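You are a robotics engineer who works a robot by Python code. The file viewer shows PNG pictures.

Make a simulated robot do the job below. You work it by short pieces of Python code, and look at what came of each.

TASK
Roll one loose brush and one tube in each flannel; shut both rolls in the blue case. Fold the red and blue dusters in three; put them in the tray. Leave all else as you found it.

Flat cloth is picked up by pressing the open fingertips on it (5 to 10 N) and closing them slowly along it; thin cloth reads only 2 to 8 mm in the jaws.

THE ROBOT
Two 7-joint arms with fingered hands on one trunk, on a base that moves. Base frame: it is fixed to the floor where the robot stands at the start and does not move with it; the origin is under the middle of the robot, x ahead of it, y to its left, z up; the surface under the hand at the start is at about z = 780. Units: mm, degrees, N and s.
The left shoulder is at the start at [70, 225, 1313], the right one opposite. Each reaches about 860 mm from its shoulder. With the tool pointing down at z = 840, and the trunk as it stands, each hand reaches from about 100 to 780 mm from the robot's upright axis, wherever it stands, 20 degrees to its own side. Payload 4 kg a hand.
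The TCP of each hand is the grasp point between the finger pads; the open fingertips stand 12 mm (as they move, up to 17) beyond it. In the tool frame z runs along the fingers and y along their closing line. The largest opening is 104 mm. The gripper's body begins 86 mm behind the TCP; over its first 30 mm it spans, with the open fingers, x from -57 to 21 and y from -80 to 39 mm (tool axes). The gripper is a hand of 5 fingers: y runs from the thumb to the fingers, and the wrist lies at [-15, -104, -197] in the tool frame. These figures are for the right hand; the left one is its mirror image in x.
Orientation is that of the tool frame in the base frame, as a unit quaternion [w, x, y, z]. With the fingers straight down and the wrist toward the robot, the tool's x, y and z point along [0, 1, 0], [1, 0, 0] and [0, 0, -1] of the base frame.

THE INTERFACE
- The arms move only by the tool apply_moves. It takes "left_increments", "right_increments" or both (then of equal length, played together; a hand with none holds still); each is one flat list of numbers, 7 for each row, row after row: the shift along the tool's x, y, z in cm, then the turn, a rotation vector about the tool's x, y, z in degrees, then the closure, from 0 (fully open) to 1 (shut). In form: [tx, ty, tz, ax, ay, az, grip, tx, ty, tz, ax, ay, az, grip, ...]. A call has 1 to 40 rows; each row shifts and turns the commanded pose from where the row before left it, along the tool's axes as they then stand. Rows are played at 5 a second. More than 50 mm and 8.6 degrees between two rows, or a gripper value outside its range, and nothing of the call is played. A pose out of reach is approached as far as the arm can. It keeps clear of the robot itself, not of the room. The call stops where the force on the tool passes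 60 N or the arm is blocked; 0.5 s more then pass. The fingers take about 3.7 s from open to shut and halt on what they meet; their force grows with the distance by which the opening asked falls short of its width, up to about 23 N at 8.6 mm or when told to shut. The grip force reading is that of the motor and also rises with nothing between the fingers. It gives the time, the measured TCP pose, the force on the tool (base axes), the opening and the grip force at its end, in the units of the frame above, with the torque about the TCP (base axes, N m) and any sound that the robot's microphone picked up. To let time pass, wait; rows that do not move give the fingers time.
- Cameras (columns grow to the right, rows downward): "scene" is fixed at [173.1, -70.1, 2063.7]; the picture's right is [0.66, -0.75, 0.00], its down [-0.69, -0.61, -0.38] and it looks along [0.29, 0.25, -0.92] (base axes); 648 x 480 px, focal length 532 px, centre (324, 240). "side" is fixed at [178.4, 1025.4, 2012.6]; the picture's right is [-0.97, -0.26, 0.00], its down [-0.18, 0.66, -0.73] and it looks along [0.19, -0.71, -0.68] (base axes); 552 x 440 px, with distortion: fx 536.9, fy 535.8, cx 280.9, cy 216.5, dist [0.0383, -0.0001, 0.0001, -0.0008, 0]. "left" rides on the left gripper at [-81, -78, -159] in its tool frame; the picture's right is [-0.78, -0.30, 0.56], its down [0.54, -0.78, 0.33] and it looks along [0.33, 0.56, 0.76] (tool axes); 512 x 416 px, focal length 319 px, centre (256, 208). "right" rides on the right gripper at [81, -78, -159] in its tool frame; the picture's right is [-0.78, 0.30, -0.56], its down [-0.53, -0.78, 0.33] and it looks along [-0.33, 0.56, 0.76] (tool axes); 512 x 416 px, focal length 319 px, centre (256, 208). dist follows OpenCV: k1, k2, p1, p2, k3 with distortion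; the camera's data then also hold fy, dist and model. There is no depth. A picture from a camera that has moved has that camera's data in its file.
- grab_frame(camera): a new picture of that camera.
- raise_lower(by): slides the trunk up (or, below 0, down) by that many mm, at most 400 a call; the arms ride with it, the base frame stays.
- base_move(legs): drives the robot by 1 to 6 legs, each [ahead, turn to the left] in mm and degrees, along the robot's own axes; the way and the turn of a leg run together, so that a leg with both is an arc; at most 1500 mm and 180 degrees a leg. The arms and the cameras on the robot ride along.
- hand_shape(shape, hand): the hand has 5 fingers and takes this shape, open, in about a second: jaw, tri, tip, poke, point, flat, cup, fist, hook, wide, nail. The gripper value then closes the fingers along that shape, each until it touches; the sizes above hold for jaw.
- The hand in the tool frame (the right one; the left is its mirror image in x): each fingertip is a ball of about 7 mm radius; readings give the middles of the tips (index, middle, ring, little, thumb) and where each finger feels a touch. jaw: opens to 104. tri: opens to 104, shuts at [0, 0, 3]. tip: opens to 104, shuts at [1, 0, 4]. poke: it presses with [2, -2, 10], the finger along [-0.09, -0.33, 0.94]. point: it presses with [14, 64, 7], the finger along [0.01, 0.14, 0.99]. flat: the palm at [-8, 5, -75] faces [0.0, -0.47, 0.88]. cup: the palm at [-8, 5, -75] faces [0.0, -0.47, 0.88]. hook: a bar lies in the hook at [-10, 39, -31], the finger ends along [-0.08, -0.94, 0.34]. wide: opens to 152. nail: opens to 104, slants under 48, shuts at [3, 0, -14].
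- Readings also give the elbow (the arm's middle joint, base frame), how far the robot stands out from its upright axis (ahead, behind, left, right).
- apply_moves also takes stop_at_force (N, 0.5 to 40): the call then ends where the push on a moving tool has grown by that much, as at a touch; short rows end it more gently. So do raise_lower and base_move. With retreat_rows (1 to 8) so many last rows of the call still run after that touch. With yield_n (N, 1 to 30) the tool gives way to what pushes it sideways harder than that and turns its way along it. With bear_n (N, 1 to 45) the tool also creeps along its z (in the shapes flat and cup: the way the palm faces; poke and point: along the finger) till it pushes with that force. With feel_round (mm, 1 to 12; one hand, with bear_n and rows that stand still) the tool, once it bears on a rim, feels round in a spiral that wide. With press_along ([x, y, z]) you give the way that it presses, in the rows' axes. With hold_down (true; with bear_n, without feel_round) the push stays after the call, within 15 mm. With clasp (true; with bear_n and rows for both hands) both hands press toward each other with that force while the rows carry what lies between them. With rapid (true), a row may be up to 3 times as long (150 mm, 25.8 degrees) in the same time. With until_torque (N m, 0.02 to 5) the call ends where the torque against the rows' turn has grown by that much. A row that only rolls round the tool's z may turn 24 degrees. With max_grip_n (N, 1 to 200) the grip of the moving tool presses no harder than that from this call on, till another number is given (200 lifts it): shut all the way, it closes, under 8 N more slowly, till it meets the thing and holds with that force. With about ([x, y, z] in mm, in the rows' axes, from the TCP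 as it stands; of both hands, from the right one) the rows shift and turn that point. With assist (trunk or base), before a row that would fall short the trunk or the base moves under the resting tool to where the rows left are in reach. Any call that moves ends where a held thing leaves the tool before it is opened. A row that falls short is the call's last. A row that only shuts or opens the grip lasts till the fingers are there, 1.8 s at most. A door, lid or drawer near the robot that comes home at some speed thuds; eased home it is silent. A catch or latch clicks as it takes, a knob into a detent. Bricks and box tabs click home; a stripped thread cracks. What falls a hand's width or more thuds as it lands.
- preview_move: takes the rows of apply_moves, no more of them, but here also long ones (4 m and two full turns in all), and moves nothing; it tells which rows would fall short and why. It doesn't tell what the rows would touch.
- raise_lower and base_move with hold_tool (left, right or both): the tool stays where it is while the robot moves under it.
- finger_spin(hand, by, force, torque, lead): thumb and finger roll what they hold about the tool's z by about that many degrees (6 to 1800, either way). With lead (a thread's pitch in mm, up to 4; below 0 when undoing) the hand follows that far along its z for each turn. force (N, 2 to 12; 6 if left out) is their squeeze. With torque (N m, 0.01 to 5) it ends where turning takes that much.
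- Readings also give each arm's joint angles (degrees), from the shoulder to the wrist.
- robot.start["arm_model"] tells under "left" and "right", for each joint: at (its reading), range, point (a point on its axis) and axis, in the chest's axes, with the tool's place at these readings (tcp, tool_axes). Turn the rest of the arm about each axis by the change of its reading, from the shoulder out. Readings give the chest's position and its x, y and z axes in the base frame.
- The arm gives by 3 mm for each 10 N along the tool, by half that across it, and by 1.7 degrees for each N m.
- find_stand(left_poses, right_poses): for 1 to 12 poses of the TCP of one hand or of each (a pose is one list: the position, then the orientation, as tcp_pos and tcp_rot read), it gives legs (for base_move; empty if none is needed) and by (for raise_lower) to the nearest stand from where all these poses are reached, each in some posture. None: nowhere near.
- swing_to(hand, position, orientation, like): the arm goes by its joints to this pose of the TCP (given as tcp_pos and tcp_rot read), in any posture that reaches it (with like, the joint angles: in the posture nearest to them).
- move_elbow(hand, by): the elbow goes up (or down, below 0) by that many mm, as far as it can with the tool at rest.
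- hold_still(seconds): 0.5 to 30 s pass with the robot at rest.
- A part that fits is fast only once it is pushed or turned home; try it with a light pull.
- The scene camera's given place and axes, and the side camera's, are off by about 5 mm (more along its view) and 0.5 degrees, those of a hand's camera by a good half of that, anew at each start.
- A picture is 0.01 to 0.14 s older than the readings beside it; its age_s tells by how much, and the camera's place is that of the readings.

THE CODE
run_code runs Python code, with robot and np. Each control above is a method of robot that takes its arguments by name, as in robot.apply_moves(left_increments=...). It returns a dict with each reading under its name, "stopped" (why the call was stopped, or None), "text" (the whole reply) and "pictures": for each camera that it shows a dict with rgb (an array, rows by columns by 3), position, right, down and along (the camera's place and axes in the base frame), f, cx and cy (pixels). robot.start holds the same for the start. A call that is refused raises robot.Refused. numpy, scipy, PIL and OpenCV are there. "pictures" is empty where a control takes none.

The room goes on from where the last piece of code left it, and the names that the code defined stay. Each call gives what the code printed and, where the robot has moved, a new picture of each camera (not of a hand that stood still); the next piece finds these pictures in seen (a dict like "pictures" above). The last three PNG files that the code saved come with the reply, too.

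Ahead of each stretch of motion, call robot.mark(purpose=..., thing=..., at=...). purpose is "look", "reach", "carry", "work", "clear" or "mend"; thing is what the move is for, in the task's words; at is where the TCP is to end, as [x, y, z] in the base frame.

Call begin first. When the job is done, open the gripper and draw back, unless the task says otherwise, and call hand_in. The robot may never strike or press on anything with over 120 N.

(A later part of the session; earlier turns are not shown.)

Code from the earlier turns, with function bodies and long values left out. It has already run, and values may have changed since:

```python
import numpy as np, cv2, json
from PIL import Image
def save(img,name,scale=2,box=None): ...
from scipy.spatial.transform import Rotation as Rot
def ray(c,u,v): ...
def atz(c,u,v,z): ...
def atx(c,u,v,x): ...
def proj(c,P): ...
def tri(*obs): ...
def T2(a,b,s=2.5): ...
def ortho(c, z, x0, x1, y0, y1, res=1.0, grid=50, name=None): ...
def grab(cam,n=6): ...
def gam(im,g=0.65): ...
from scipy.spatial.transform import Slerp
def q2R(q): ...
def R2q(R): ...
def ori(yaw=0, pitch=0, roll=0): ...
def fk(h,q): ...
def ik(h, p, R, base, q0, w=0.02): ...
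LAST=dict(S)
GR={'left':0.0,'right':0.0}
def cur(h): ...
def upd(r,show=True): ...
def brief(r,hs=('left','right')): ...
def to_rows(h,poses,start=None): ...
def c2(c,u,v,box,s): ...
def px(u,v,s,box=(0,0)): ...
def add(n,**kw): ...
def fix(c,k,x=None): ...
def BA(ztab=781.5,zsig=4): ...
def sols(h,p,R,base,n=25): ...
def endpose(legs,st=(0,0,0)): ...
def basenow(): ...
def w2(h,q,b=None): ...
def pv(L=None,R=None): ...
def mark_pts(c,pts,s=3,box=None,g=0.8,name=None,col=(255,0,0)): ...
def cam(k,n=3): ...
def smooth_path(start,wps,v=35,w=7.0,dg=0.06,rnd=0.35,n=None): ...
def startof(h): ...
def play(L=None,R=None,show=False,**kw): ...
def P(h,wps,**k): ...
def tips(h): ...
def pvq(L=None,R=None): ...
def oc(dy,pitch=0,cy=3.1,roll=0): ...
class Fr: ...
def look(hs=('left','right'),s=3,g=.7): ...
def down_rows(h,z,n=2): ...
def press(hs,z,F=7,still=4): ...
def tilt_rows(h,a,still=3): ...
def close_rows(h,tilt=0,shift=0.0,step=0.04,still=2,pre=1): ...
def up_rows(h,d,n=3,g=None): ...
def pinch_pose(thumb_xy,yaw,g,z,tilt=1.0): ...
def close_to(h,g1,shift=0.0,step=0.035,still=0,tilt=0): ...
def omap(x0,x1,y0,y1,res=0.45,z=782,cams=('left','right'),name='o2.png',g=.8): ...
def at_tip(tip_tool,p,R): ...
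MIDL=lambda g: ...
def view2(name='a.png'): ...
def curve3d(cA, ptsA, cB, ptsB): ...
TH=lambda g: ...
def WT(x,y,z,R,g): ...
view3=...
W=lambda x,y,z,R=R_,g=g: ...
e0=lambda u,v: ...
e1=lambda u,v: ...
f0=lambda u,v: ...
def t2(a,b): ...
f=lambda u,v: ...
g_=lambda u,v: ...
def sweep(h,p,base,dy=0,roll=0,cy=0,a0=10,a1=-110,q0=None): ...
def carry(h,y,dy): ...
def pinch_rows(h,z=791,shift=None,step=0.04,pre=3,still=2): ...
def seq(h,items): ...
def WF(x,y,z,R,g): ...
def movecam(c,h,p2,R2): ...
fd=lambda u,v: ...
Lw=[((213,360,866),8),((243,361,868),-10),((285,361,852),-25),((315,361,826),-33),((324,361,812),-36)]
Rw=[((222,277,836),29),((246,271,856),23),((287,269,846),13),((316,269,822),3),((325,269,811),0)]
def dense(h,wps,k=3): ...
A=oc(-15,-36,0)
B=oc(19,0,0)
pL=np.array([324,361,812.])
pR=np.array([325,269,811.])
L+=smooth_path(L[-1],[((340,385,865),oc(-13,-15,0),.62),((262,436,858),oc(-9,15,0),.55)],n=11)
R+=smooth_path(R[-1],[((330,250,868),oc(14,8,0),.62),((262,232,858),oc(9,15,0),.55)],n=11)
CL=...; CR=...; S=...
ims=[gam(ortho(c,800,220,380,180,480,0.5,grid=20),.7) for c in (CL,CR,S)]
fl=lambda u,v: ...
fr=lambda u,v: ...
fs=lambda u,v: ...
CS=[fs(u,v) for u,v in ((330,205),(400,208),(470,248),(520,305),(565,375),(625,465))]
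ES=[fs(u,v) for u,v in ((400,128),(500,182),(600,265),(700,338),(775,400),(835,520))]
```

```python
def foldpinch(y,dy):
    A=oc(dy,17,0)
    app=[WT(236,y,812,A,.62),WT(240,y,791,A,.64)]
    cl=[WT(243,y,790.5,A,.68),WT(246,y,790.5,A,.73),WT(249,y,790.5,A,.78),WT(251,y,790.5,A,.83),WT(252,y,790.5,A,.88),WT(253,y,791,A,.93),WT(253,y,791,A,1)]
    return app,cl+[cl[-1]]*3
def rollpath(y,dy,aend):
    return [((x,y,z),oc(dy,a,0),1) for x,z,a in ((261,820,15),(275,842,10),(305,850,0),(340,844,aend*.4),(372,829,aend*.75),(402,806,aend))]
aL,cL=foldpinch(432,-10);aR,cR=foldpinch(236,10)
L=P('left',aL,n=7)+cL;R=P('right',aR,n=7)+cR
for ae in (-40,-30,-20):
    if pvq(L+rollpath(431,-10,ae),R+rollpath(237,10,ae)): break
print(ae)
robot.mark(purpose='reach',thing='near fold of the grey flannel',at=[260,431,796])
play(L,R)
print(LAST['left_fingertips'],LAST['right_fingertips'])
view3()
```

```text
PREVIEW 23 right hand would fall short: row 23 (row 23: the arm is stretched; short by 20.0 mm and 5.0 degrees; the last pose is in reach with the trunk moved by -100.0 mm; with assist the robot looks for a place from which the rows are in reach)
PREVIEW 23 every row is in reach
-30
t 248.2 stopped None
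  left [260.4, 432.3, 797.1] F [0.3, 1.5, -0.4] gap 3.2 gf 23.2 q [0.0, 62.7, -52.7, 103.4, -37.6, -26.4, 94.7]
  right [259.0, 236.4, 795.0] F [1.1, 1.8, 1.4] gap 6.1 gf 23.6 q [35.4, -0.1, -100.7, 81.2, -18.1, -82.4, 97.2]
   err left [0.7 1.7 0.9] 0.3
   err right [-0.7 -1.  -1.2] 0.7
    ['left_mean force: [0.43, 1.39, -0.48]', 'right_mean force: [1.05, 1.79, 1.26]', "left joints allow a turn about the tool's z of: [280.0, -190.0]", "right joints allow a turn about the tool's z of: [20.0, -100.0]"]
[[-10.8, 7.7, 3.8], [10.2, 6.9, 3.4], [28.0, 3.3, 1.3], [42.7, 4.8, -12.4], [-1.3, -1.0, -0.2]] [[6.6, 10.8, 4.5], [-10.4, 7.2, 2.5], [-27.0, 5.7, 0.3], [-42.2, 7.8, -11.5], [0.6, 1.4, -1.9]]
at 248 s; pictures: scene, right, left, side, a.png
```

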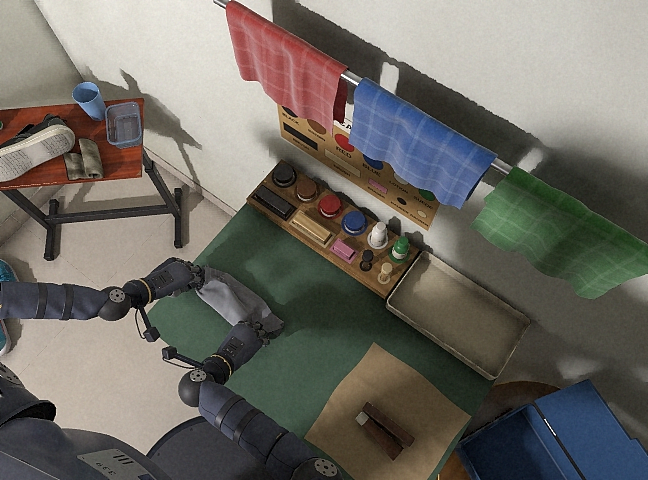

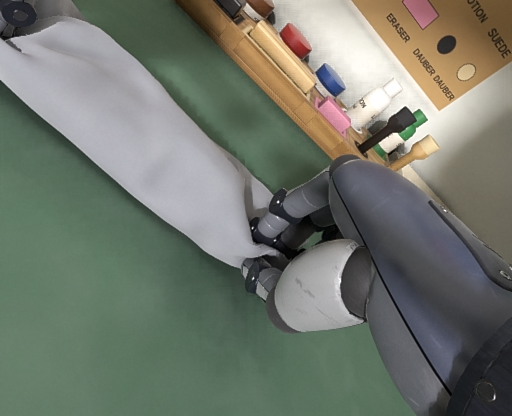

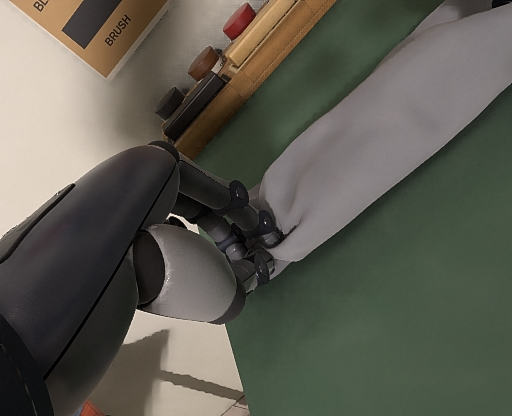

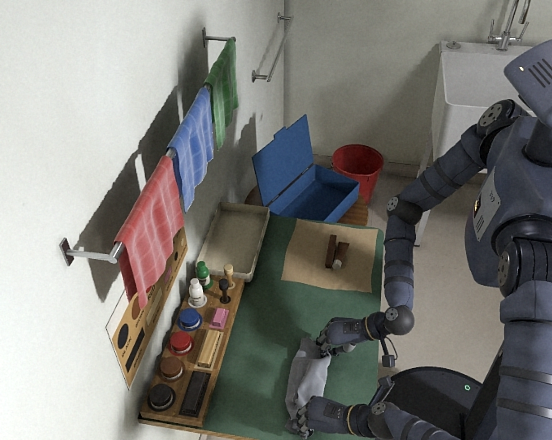

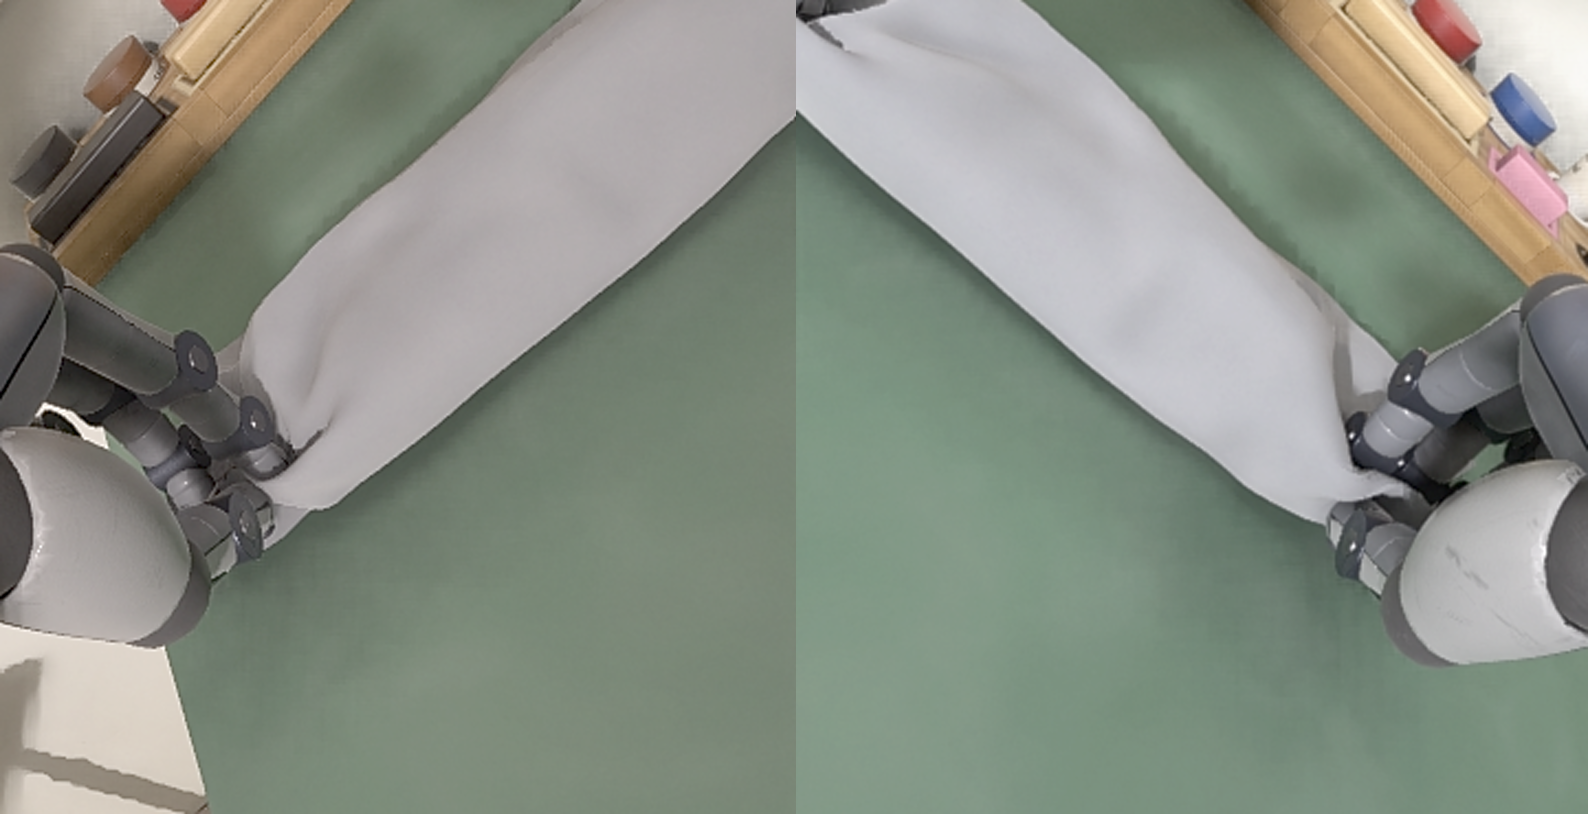

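```python
robot.mark(purpose='work',thing='roll the grey flannel',at=[325,431,845])
def rp(y,dy,pts): return [((x,y,z),oc(dy,a,0),1) for x,z,a in pts]
pts=((261,820,15),(273,840,10),(298,848,1),(325,845,-8))
L=P('left',rp(432,-10,pts),v=11,n=12);R=P('right',rp(236,10,pts),v=11,n=12)
play(L,R)
view3()
S=cam('scene',4);D=cam('side',4)
a=mark_pts(S,[],8,(170,240,300,360),.7);b=mark_pts(D,[],8.73,(260,330,360,440),.7)
Image.fromarray(np.hstack([a,b[:960]])).save('b.png')
```

```text
t 251.1 stopped None
  left [325.6, 433.4, 846.3] F [-1.4, 1.7, 0.7] gap 0.0 gf 23.1 q [45.0, 62.5, -79.2, 99.0, 45.4, -39.6, 38.7]
  right [324.6, 235.4, 844.2] F [-0.8, 0.3, -0.5] gap 4.9 gf 23.0 q [46.0, 1.6, -82.8, 79.5, 18.4, -76.7, 74.7]
   err left [0.6 1.4 1.3] 0.3
   err right [-0.4 -0.6 -0.8] 0.3
    ["left joints allow a turn about the tool's z of: [20.0, -160.0]", "right joints allow a turn about the tool's z of: [40.0, -120.0]"]
at 251 s; pictures: scene, right, left, side, a.png, b.png
```

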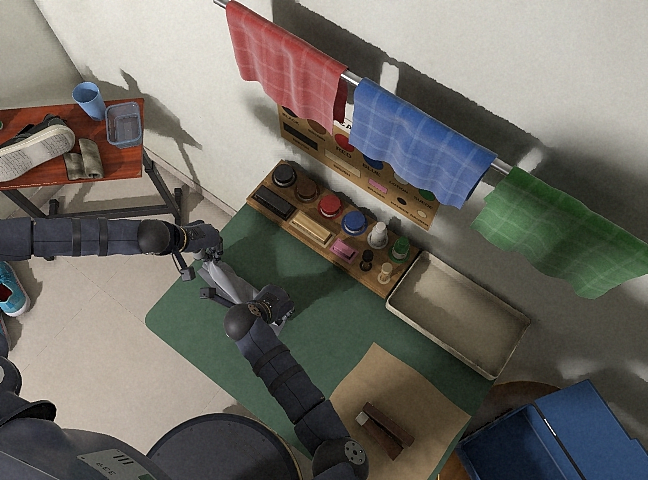

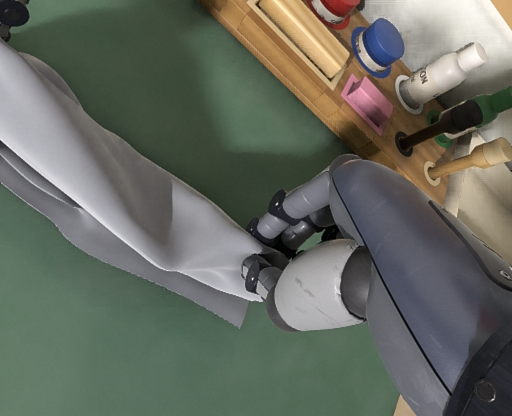

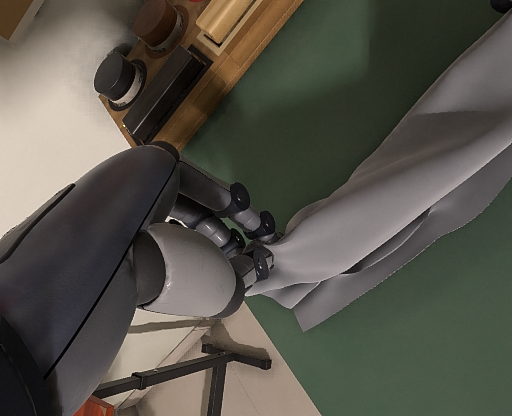

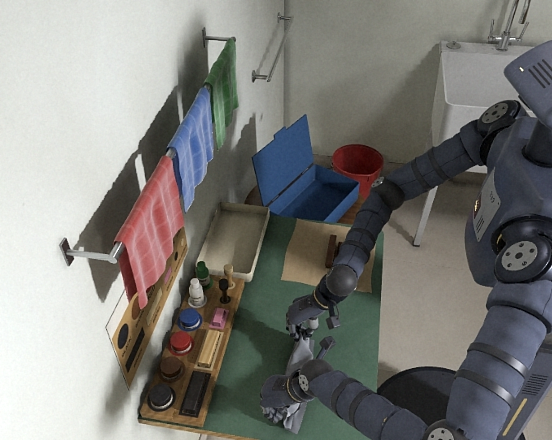

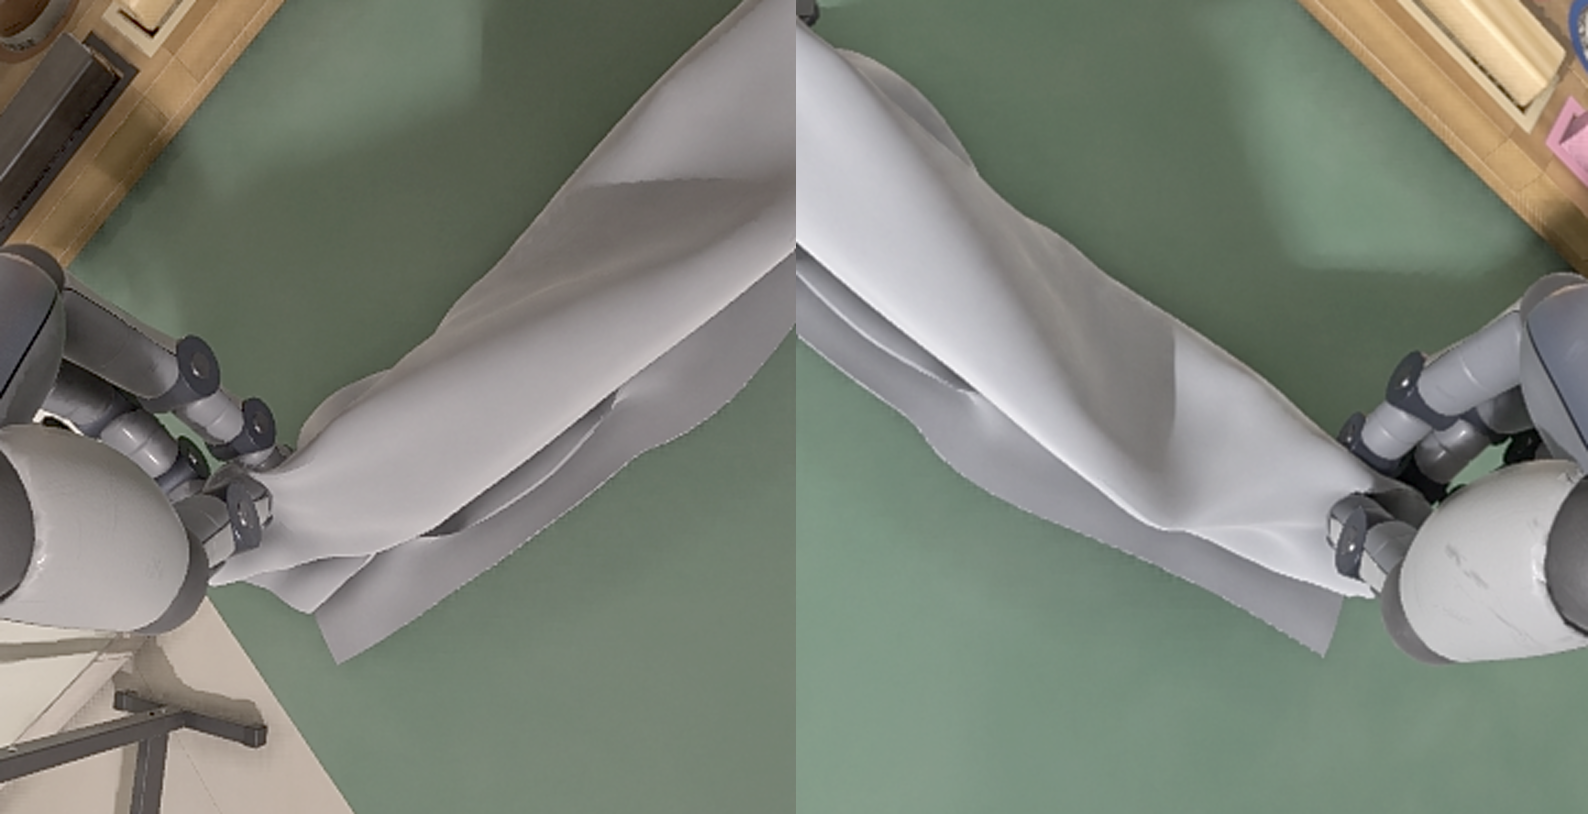

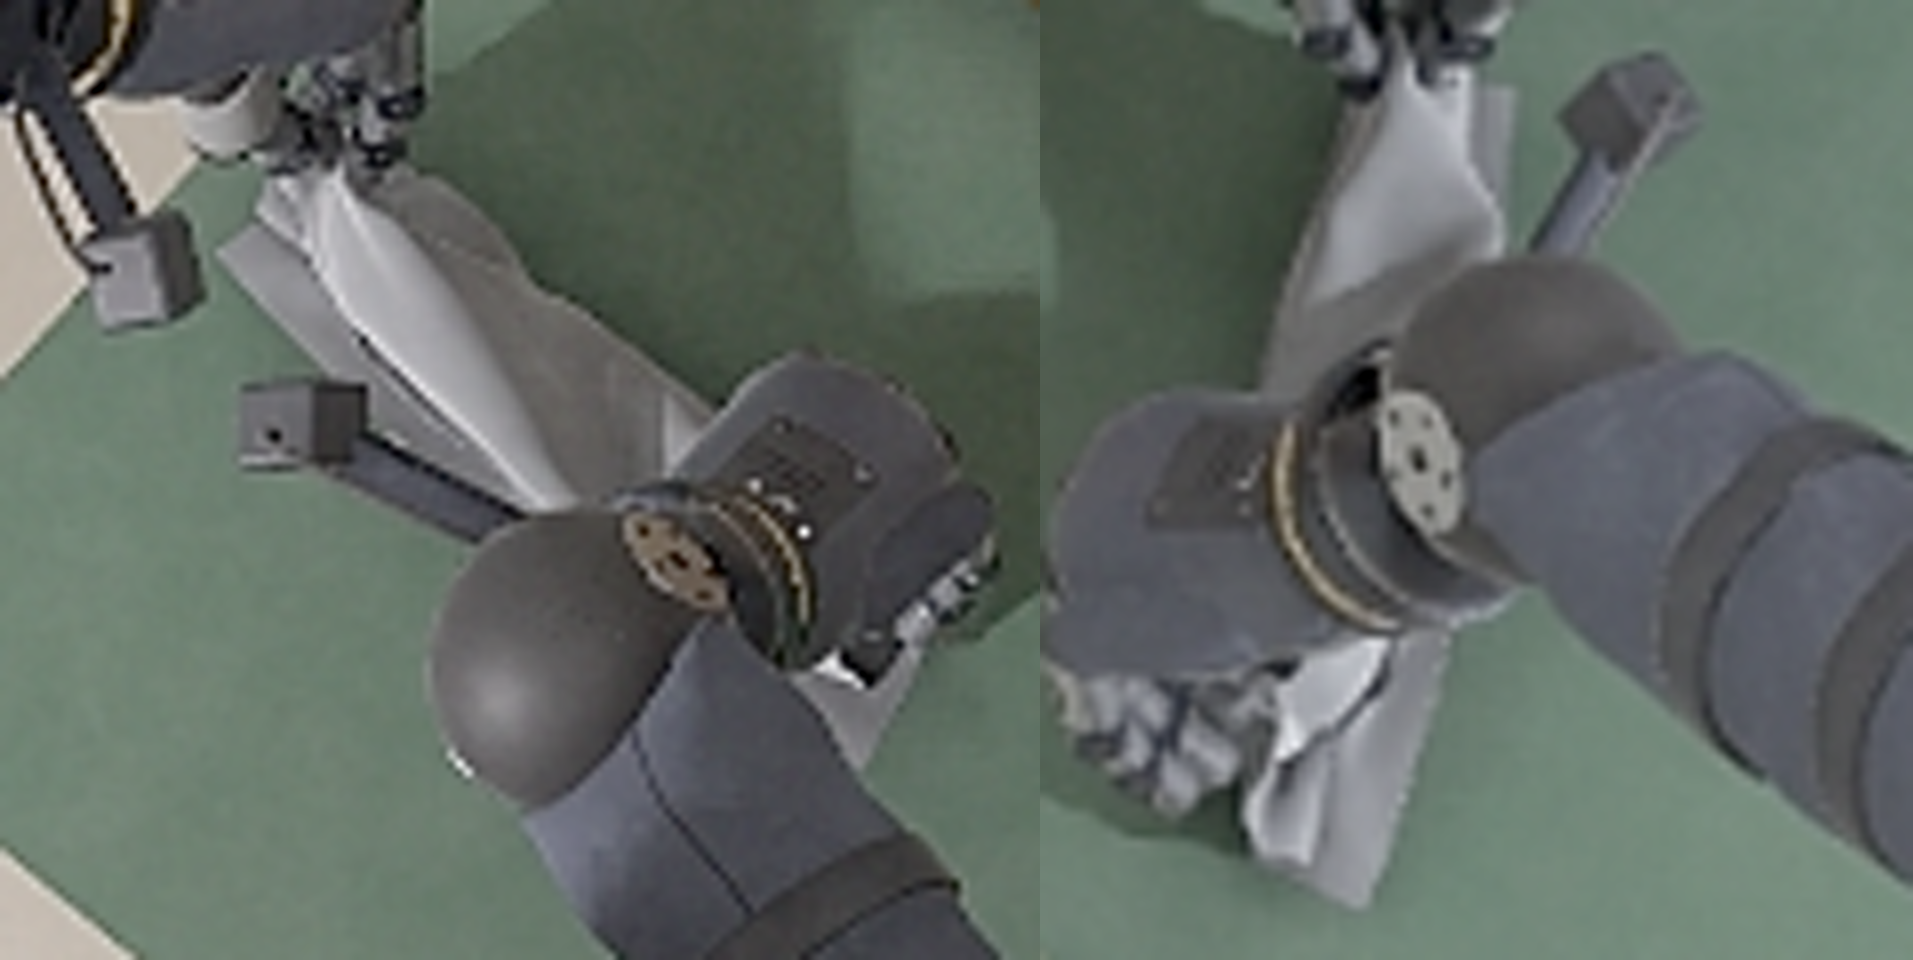

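```python
robot.mark(purpose='work',thing='roll the grey flannel',at=[378,431,824])
pts=((350,839,-15),(378,824,-23))
L=P('left',rp(432,-10,pts),v=10,n=7);R=P('right',rp(236,10,pts),v=10,n=7)
play(L,R)
view3()
S=cam('scene',4);D=cam('side',4)
a=mark_pts(S,[],8,(170,230,300,350),.7);b=mark_pts(D,[],8.73,(245,330,345,440),.7)
Image.fromarray(np.hstack([a,b[:960]])).save('b.png')
```

```text
t 253.0 stopped None
  left [378.9, 433.3, 825.2] F [-1.7, 2.8, -0.4] gap 0.0 gf 22.9 q [53.9, 46.8, -80.5, 73.2, 69.9, -51.8, 16.4]
  right [377.1, 235.3, 822.7] F [-0.2, -1.3, -0.3] gap 4.9 gf 23.3 q [53.6, -5.4, -80.7, 51.9, 43.9, -65.9, 56.7]
   err left [0.9 1.3 1.2] 0.6
   err right [-0.9 -0.7 -1.3] 0.2
    ["left joints allow a turn about the tool's z of: [60.0, -110.0]", "right joints allow a turn about the tool's z of: [20.0, -60.0]"]
at 253 s; pictures: scene, right, left, side, a.png, b.png
```

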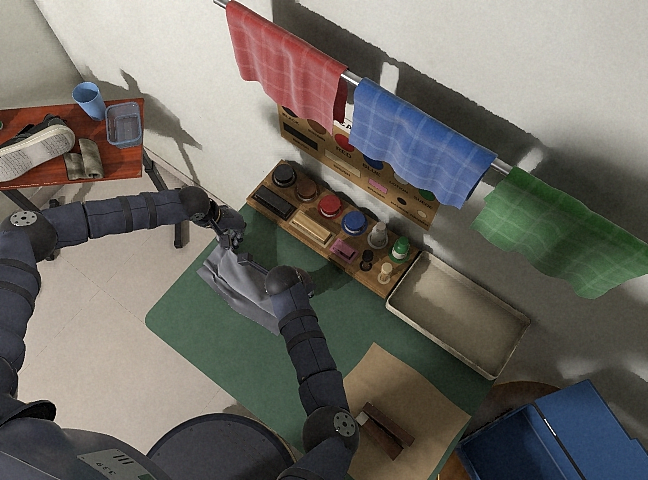

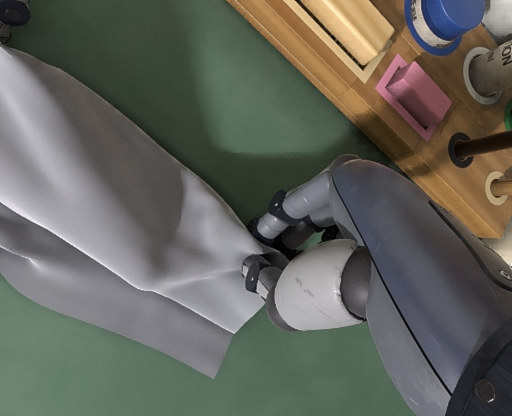

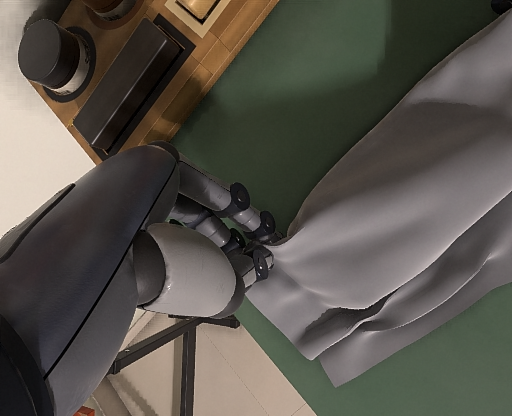

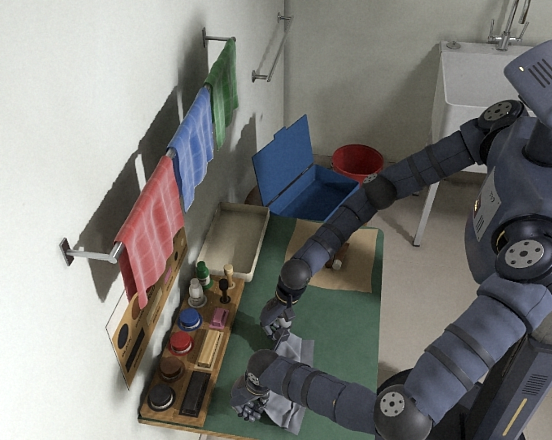

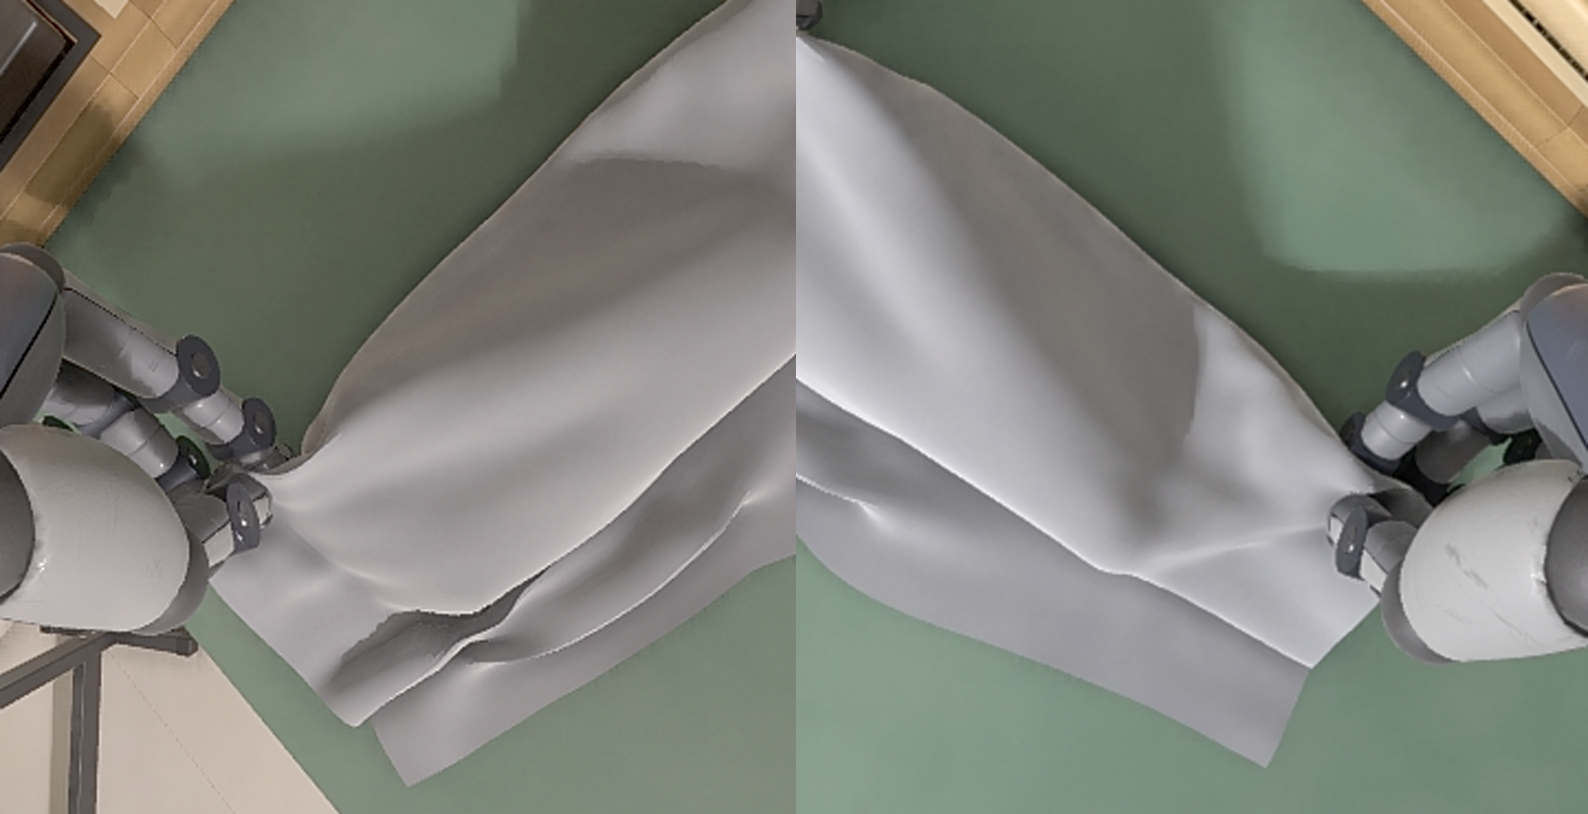

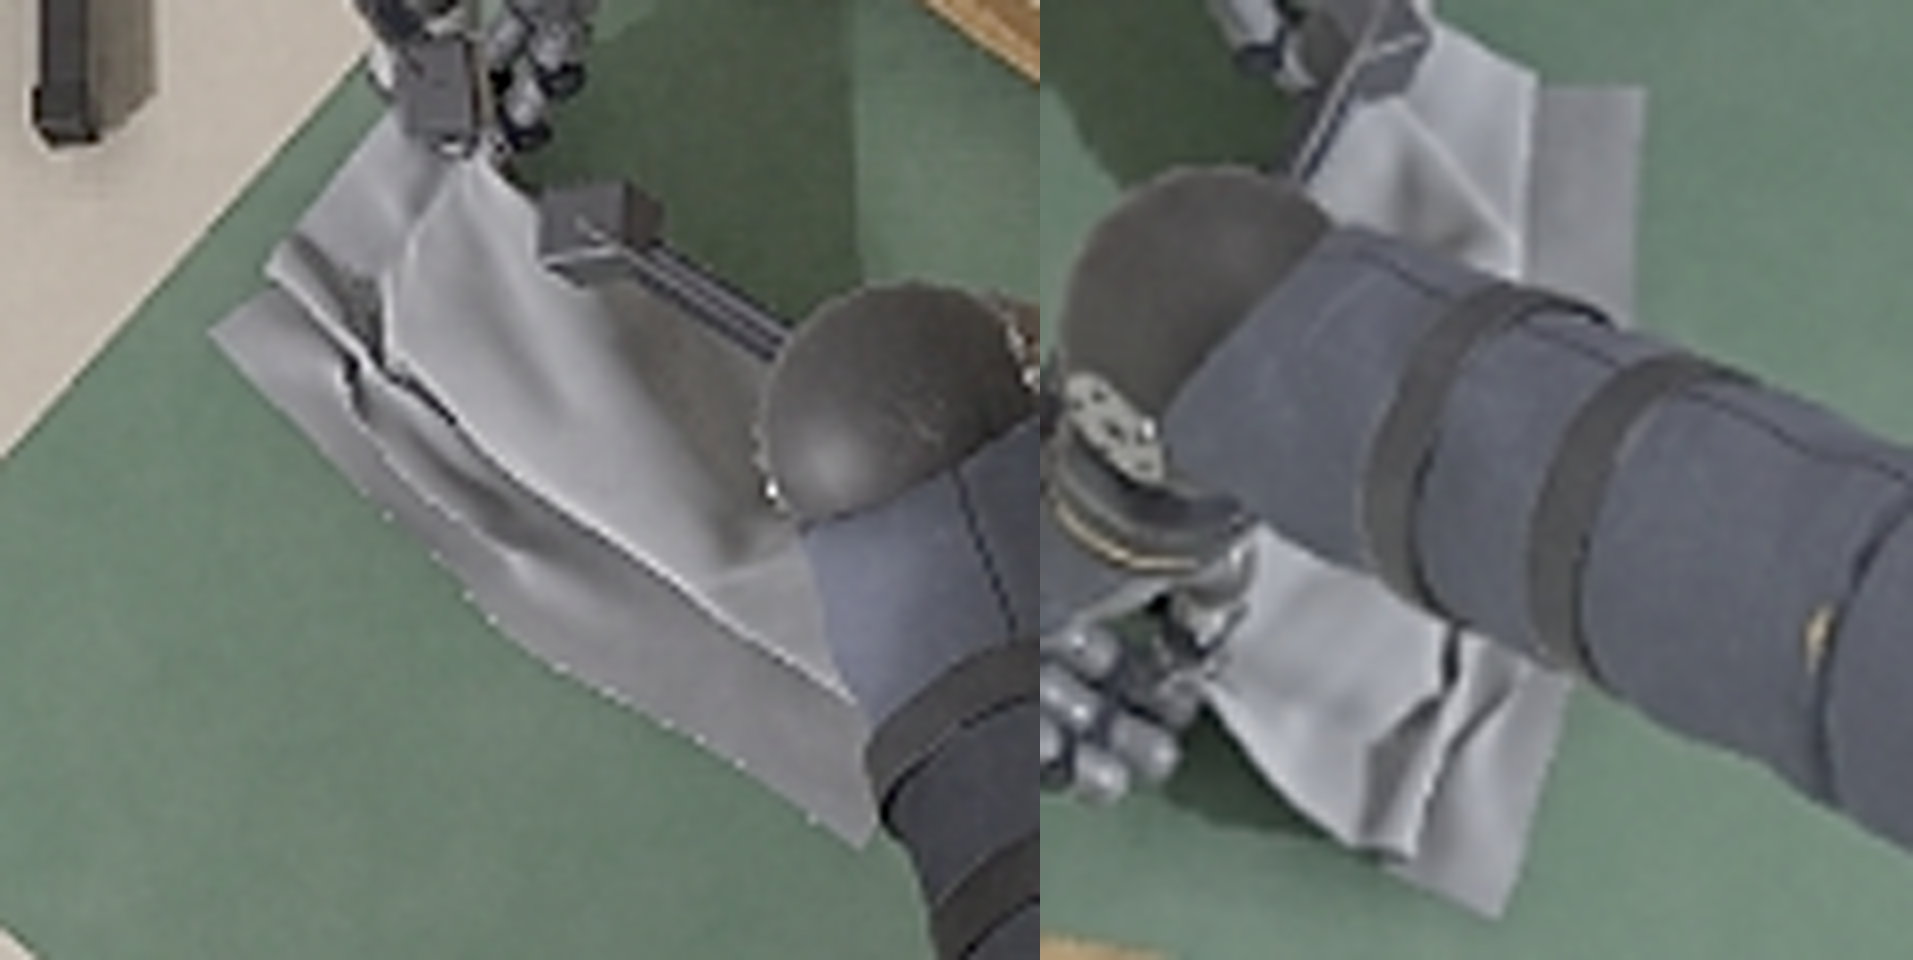

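```python
robot.mark(purpose='work',thing='roll the grey flannel',at=[415,431,801])
for ae in (-25,-18,-10):
    pts=((400,814,(ae-23)/2),(416,801,ae))
    L=P('left',rp(432,-10,pts),v=10,n=6);R=P('right',rp(236,10,pts),v=10,n=6)
    if pvq(L,R): break
play(L,R);print(ae)
view3()
S=cam('scene',4);D=cam('side',4)
a=mark_pts(S,[],8,(180,225,310,345),.7);b=mark_pts(D,[],8.73,(235,330,335,440),.7)
Image.fromarray(np.hstack([a,b[:960]])).save('b.png')
```

```text
PREVIEW 6 every row is in reach
t 254.7 stopped None
  left [416.7, 433.6, 801.5] F [-2.0, 2.7, 0.5] gap 0.0 gf 23.1 q [54.8, 36.6, -79.0, 54.7, 75.4, -52.6, 5.5]
  right [415.1, 234.6, 799.7] F [-1.3, -1.8, -0.4] gap 4.9 gf 23.1 q [56.6, -16.9, -80.3, 22.7, 53.9, -56.2, 40.9]
   err left [0.7 1.6 0.5] 0.6
   err right [-0.9 -1.4 -1.3] 0.4
    ["left joints allow a turn about the tool's z of: [30.0, -90.0]", "right joints allow a turn about the tool's z of: [0.0, -30.0]"]
-25
at 255 s; pictures: scene, right, left, side, a.png, b.png
```

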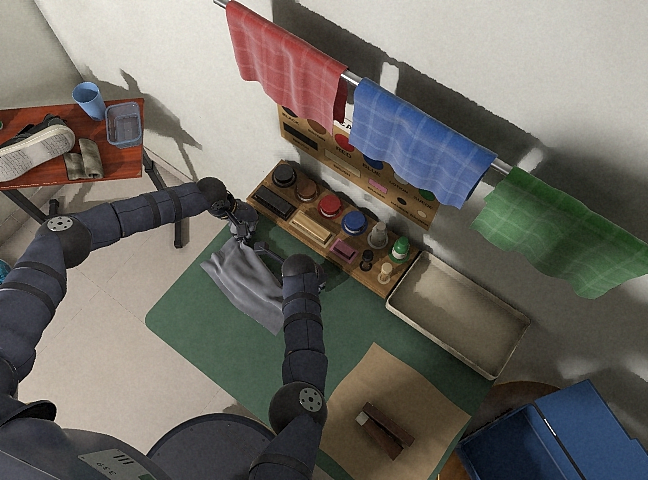

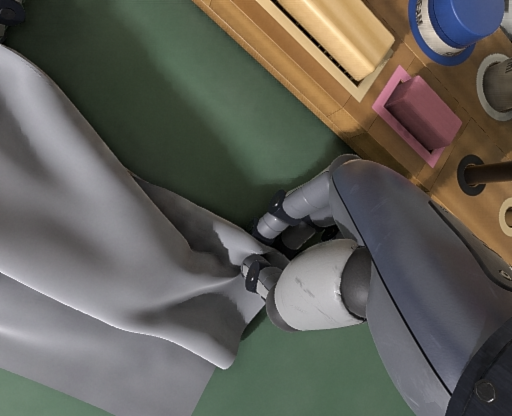

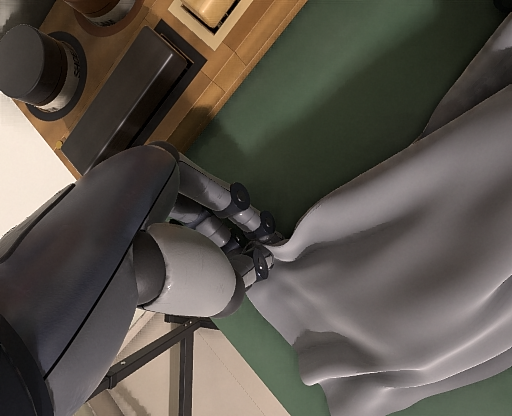

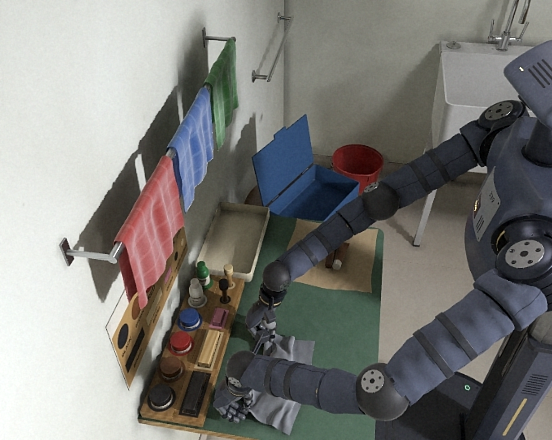

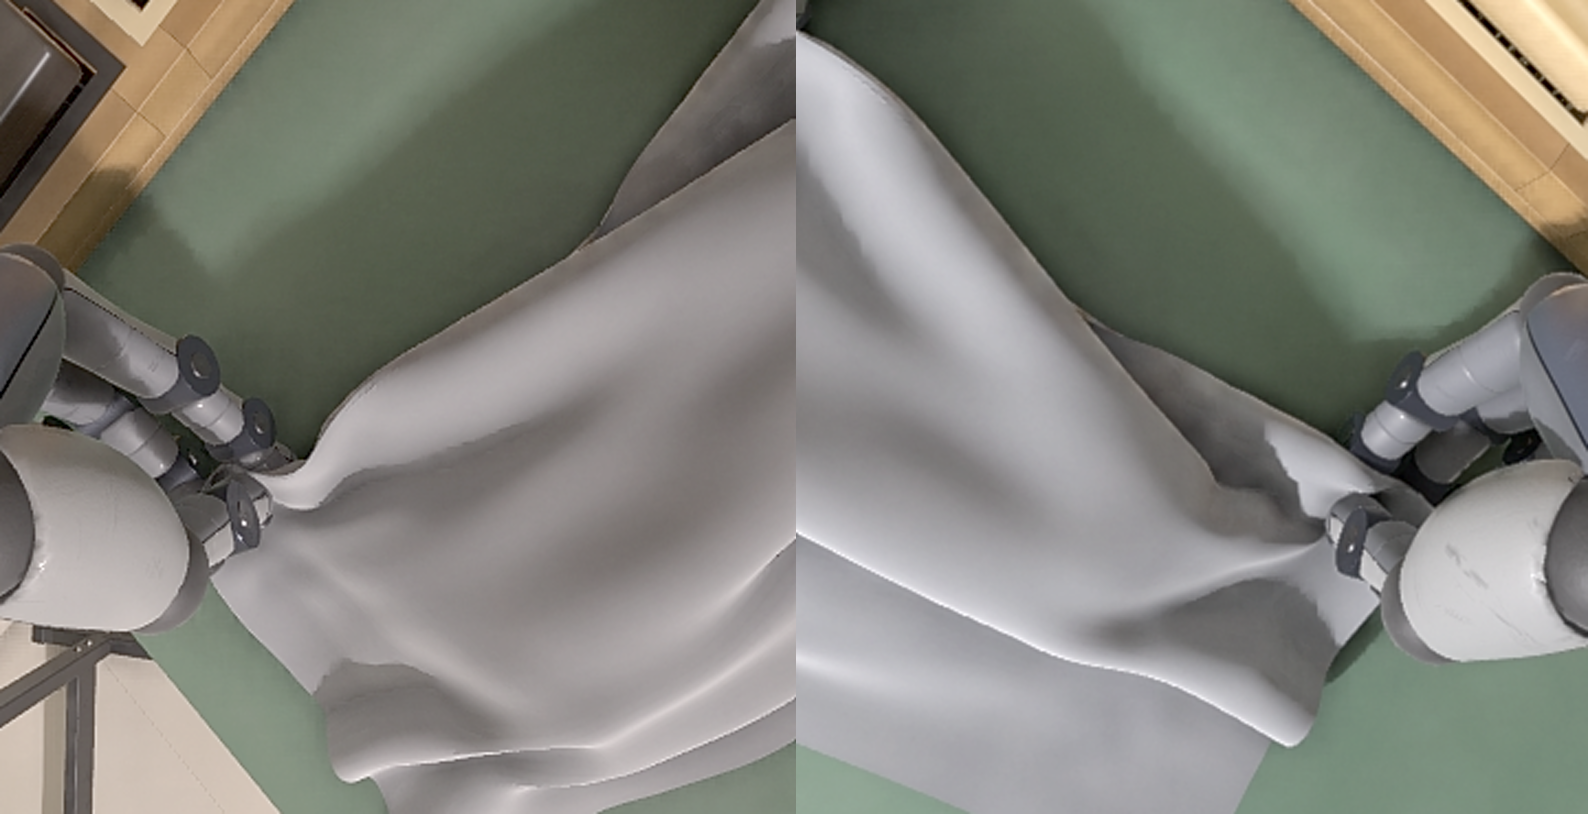

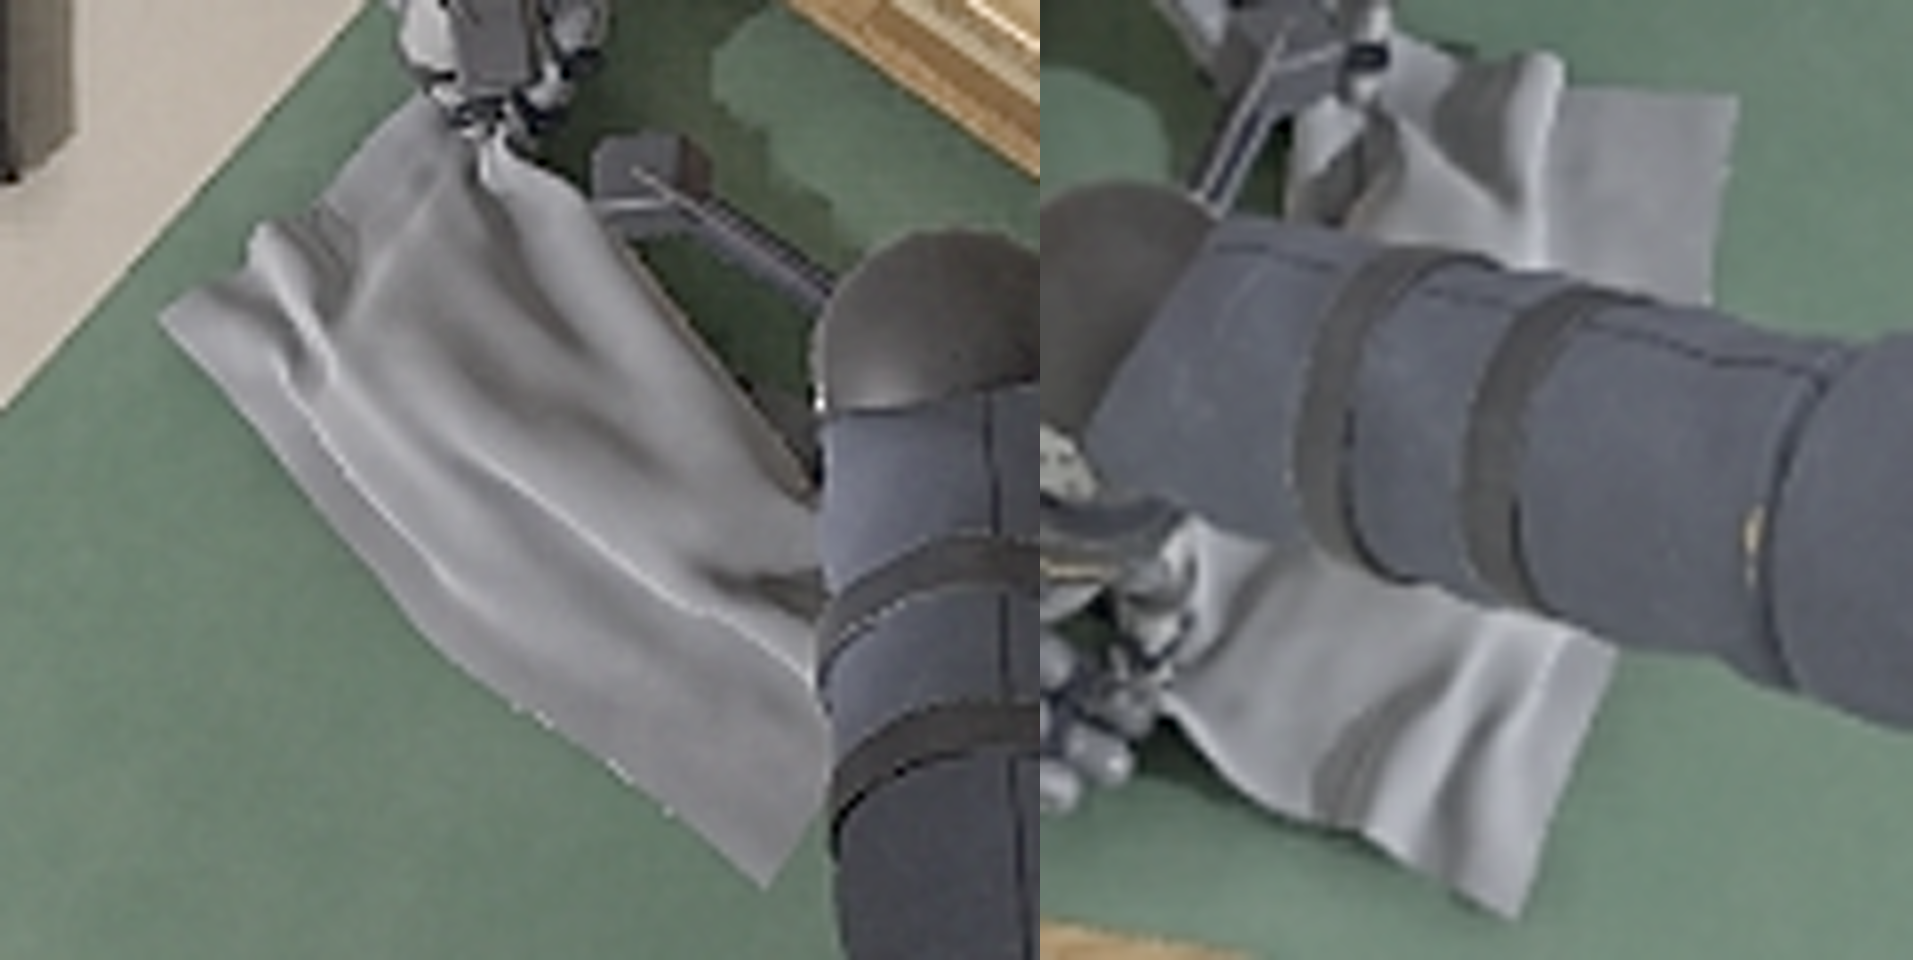

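```python
robot.mark(purpose='clear',thing='grey roll',at=[400,440,880])
A=oc(-10,-25,0);B=oc(10,-25,0)
pL=np.array([416,432,801.]);pR=np.array([416,236,801.])
st=[((0,0,2),.92),((0,0,4),.85),((-1,0,6),.78),((-1,0,10),.74),((0,0,22),.72)]
L=[(pL+d,A,g) for d,g in st];R=[(pR+d,B,g) for d,g in st]
L+=smooth_path(L[-1],[((412,440,860),oc(-9,-25,0),.6),((385,445,890),oc(-8,-22,0),.5)],n=6)
R+=smooth_path(R[-1],[((405,228,862),oc(9,-16,0),.65),((340,150,900),oc(12,0,0),.55)],n=6)
if pvq(L,R):
    play(L,R)
    CL=cam('left',3);CR=cam('right',3);S=cam('scene',5);D=cam('side',5)
    a=mark_pts(CL,[],2.8,(180,60,512,416),.6);b=mark_pts(CR,[],2.8,(0,30,300,386),.7)
    Image.fromarray(np.hstack([a,b])).save('a.png')
    ims=[gam(ortho(c,800,260,450,180,490,0.5,grid=20),.7) for c in (CL,S,D)]
    Image.fromarray(np.hstack(ims)).save('b.png')
```

```text
PREVIEW 11 every row is in reach
t 257.4 stopped None
  left [385.8, 446.4, 890.3] F [-2.0, 1.6, -0.4] gap 50.8 gf 0.1 q [59.5, 52.2, -79.6, 81.0, 70.9, -58.1, 19.6]
  right [339.6, 149.4, 899.4] F [0.3, 0.3, -0.1] gap 45.5 gf 0.0 q [57.2, 18.8, -92.5, 101.9, 20.1, -77.9, 83.6]
   err left [0.8 1.4 0.3] 0.4
   err right [-0.4 -0.6 -0.6] 0.4
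    ["left joints allow a turn about the tool's z of: [70.0, -130.0]", "right joints allow a turn about the tool's z of: [110.0, -60.0]"]
at 257 s; pictures: scene, right, left, side, a.png, b.png
```

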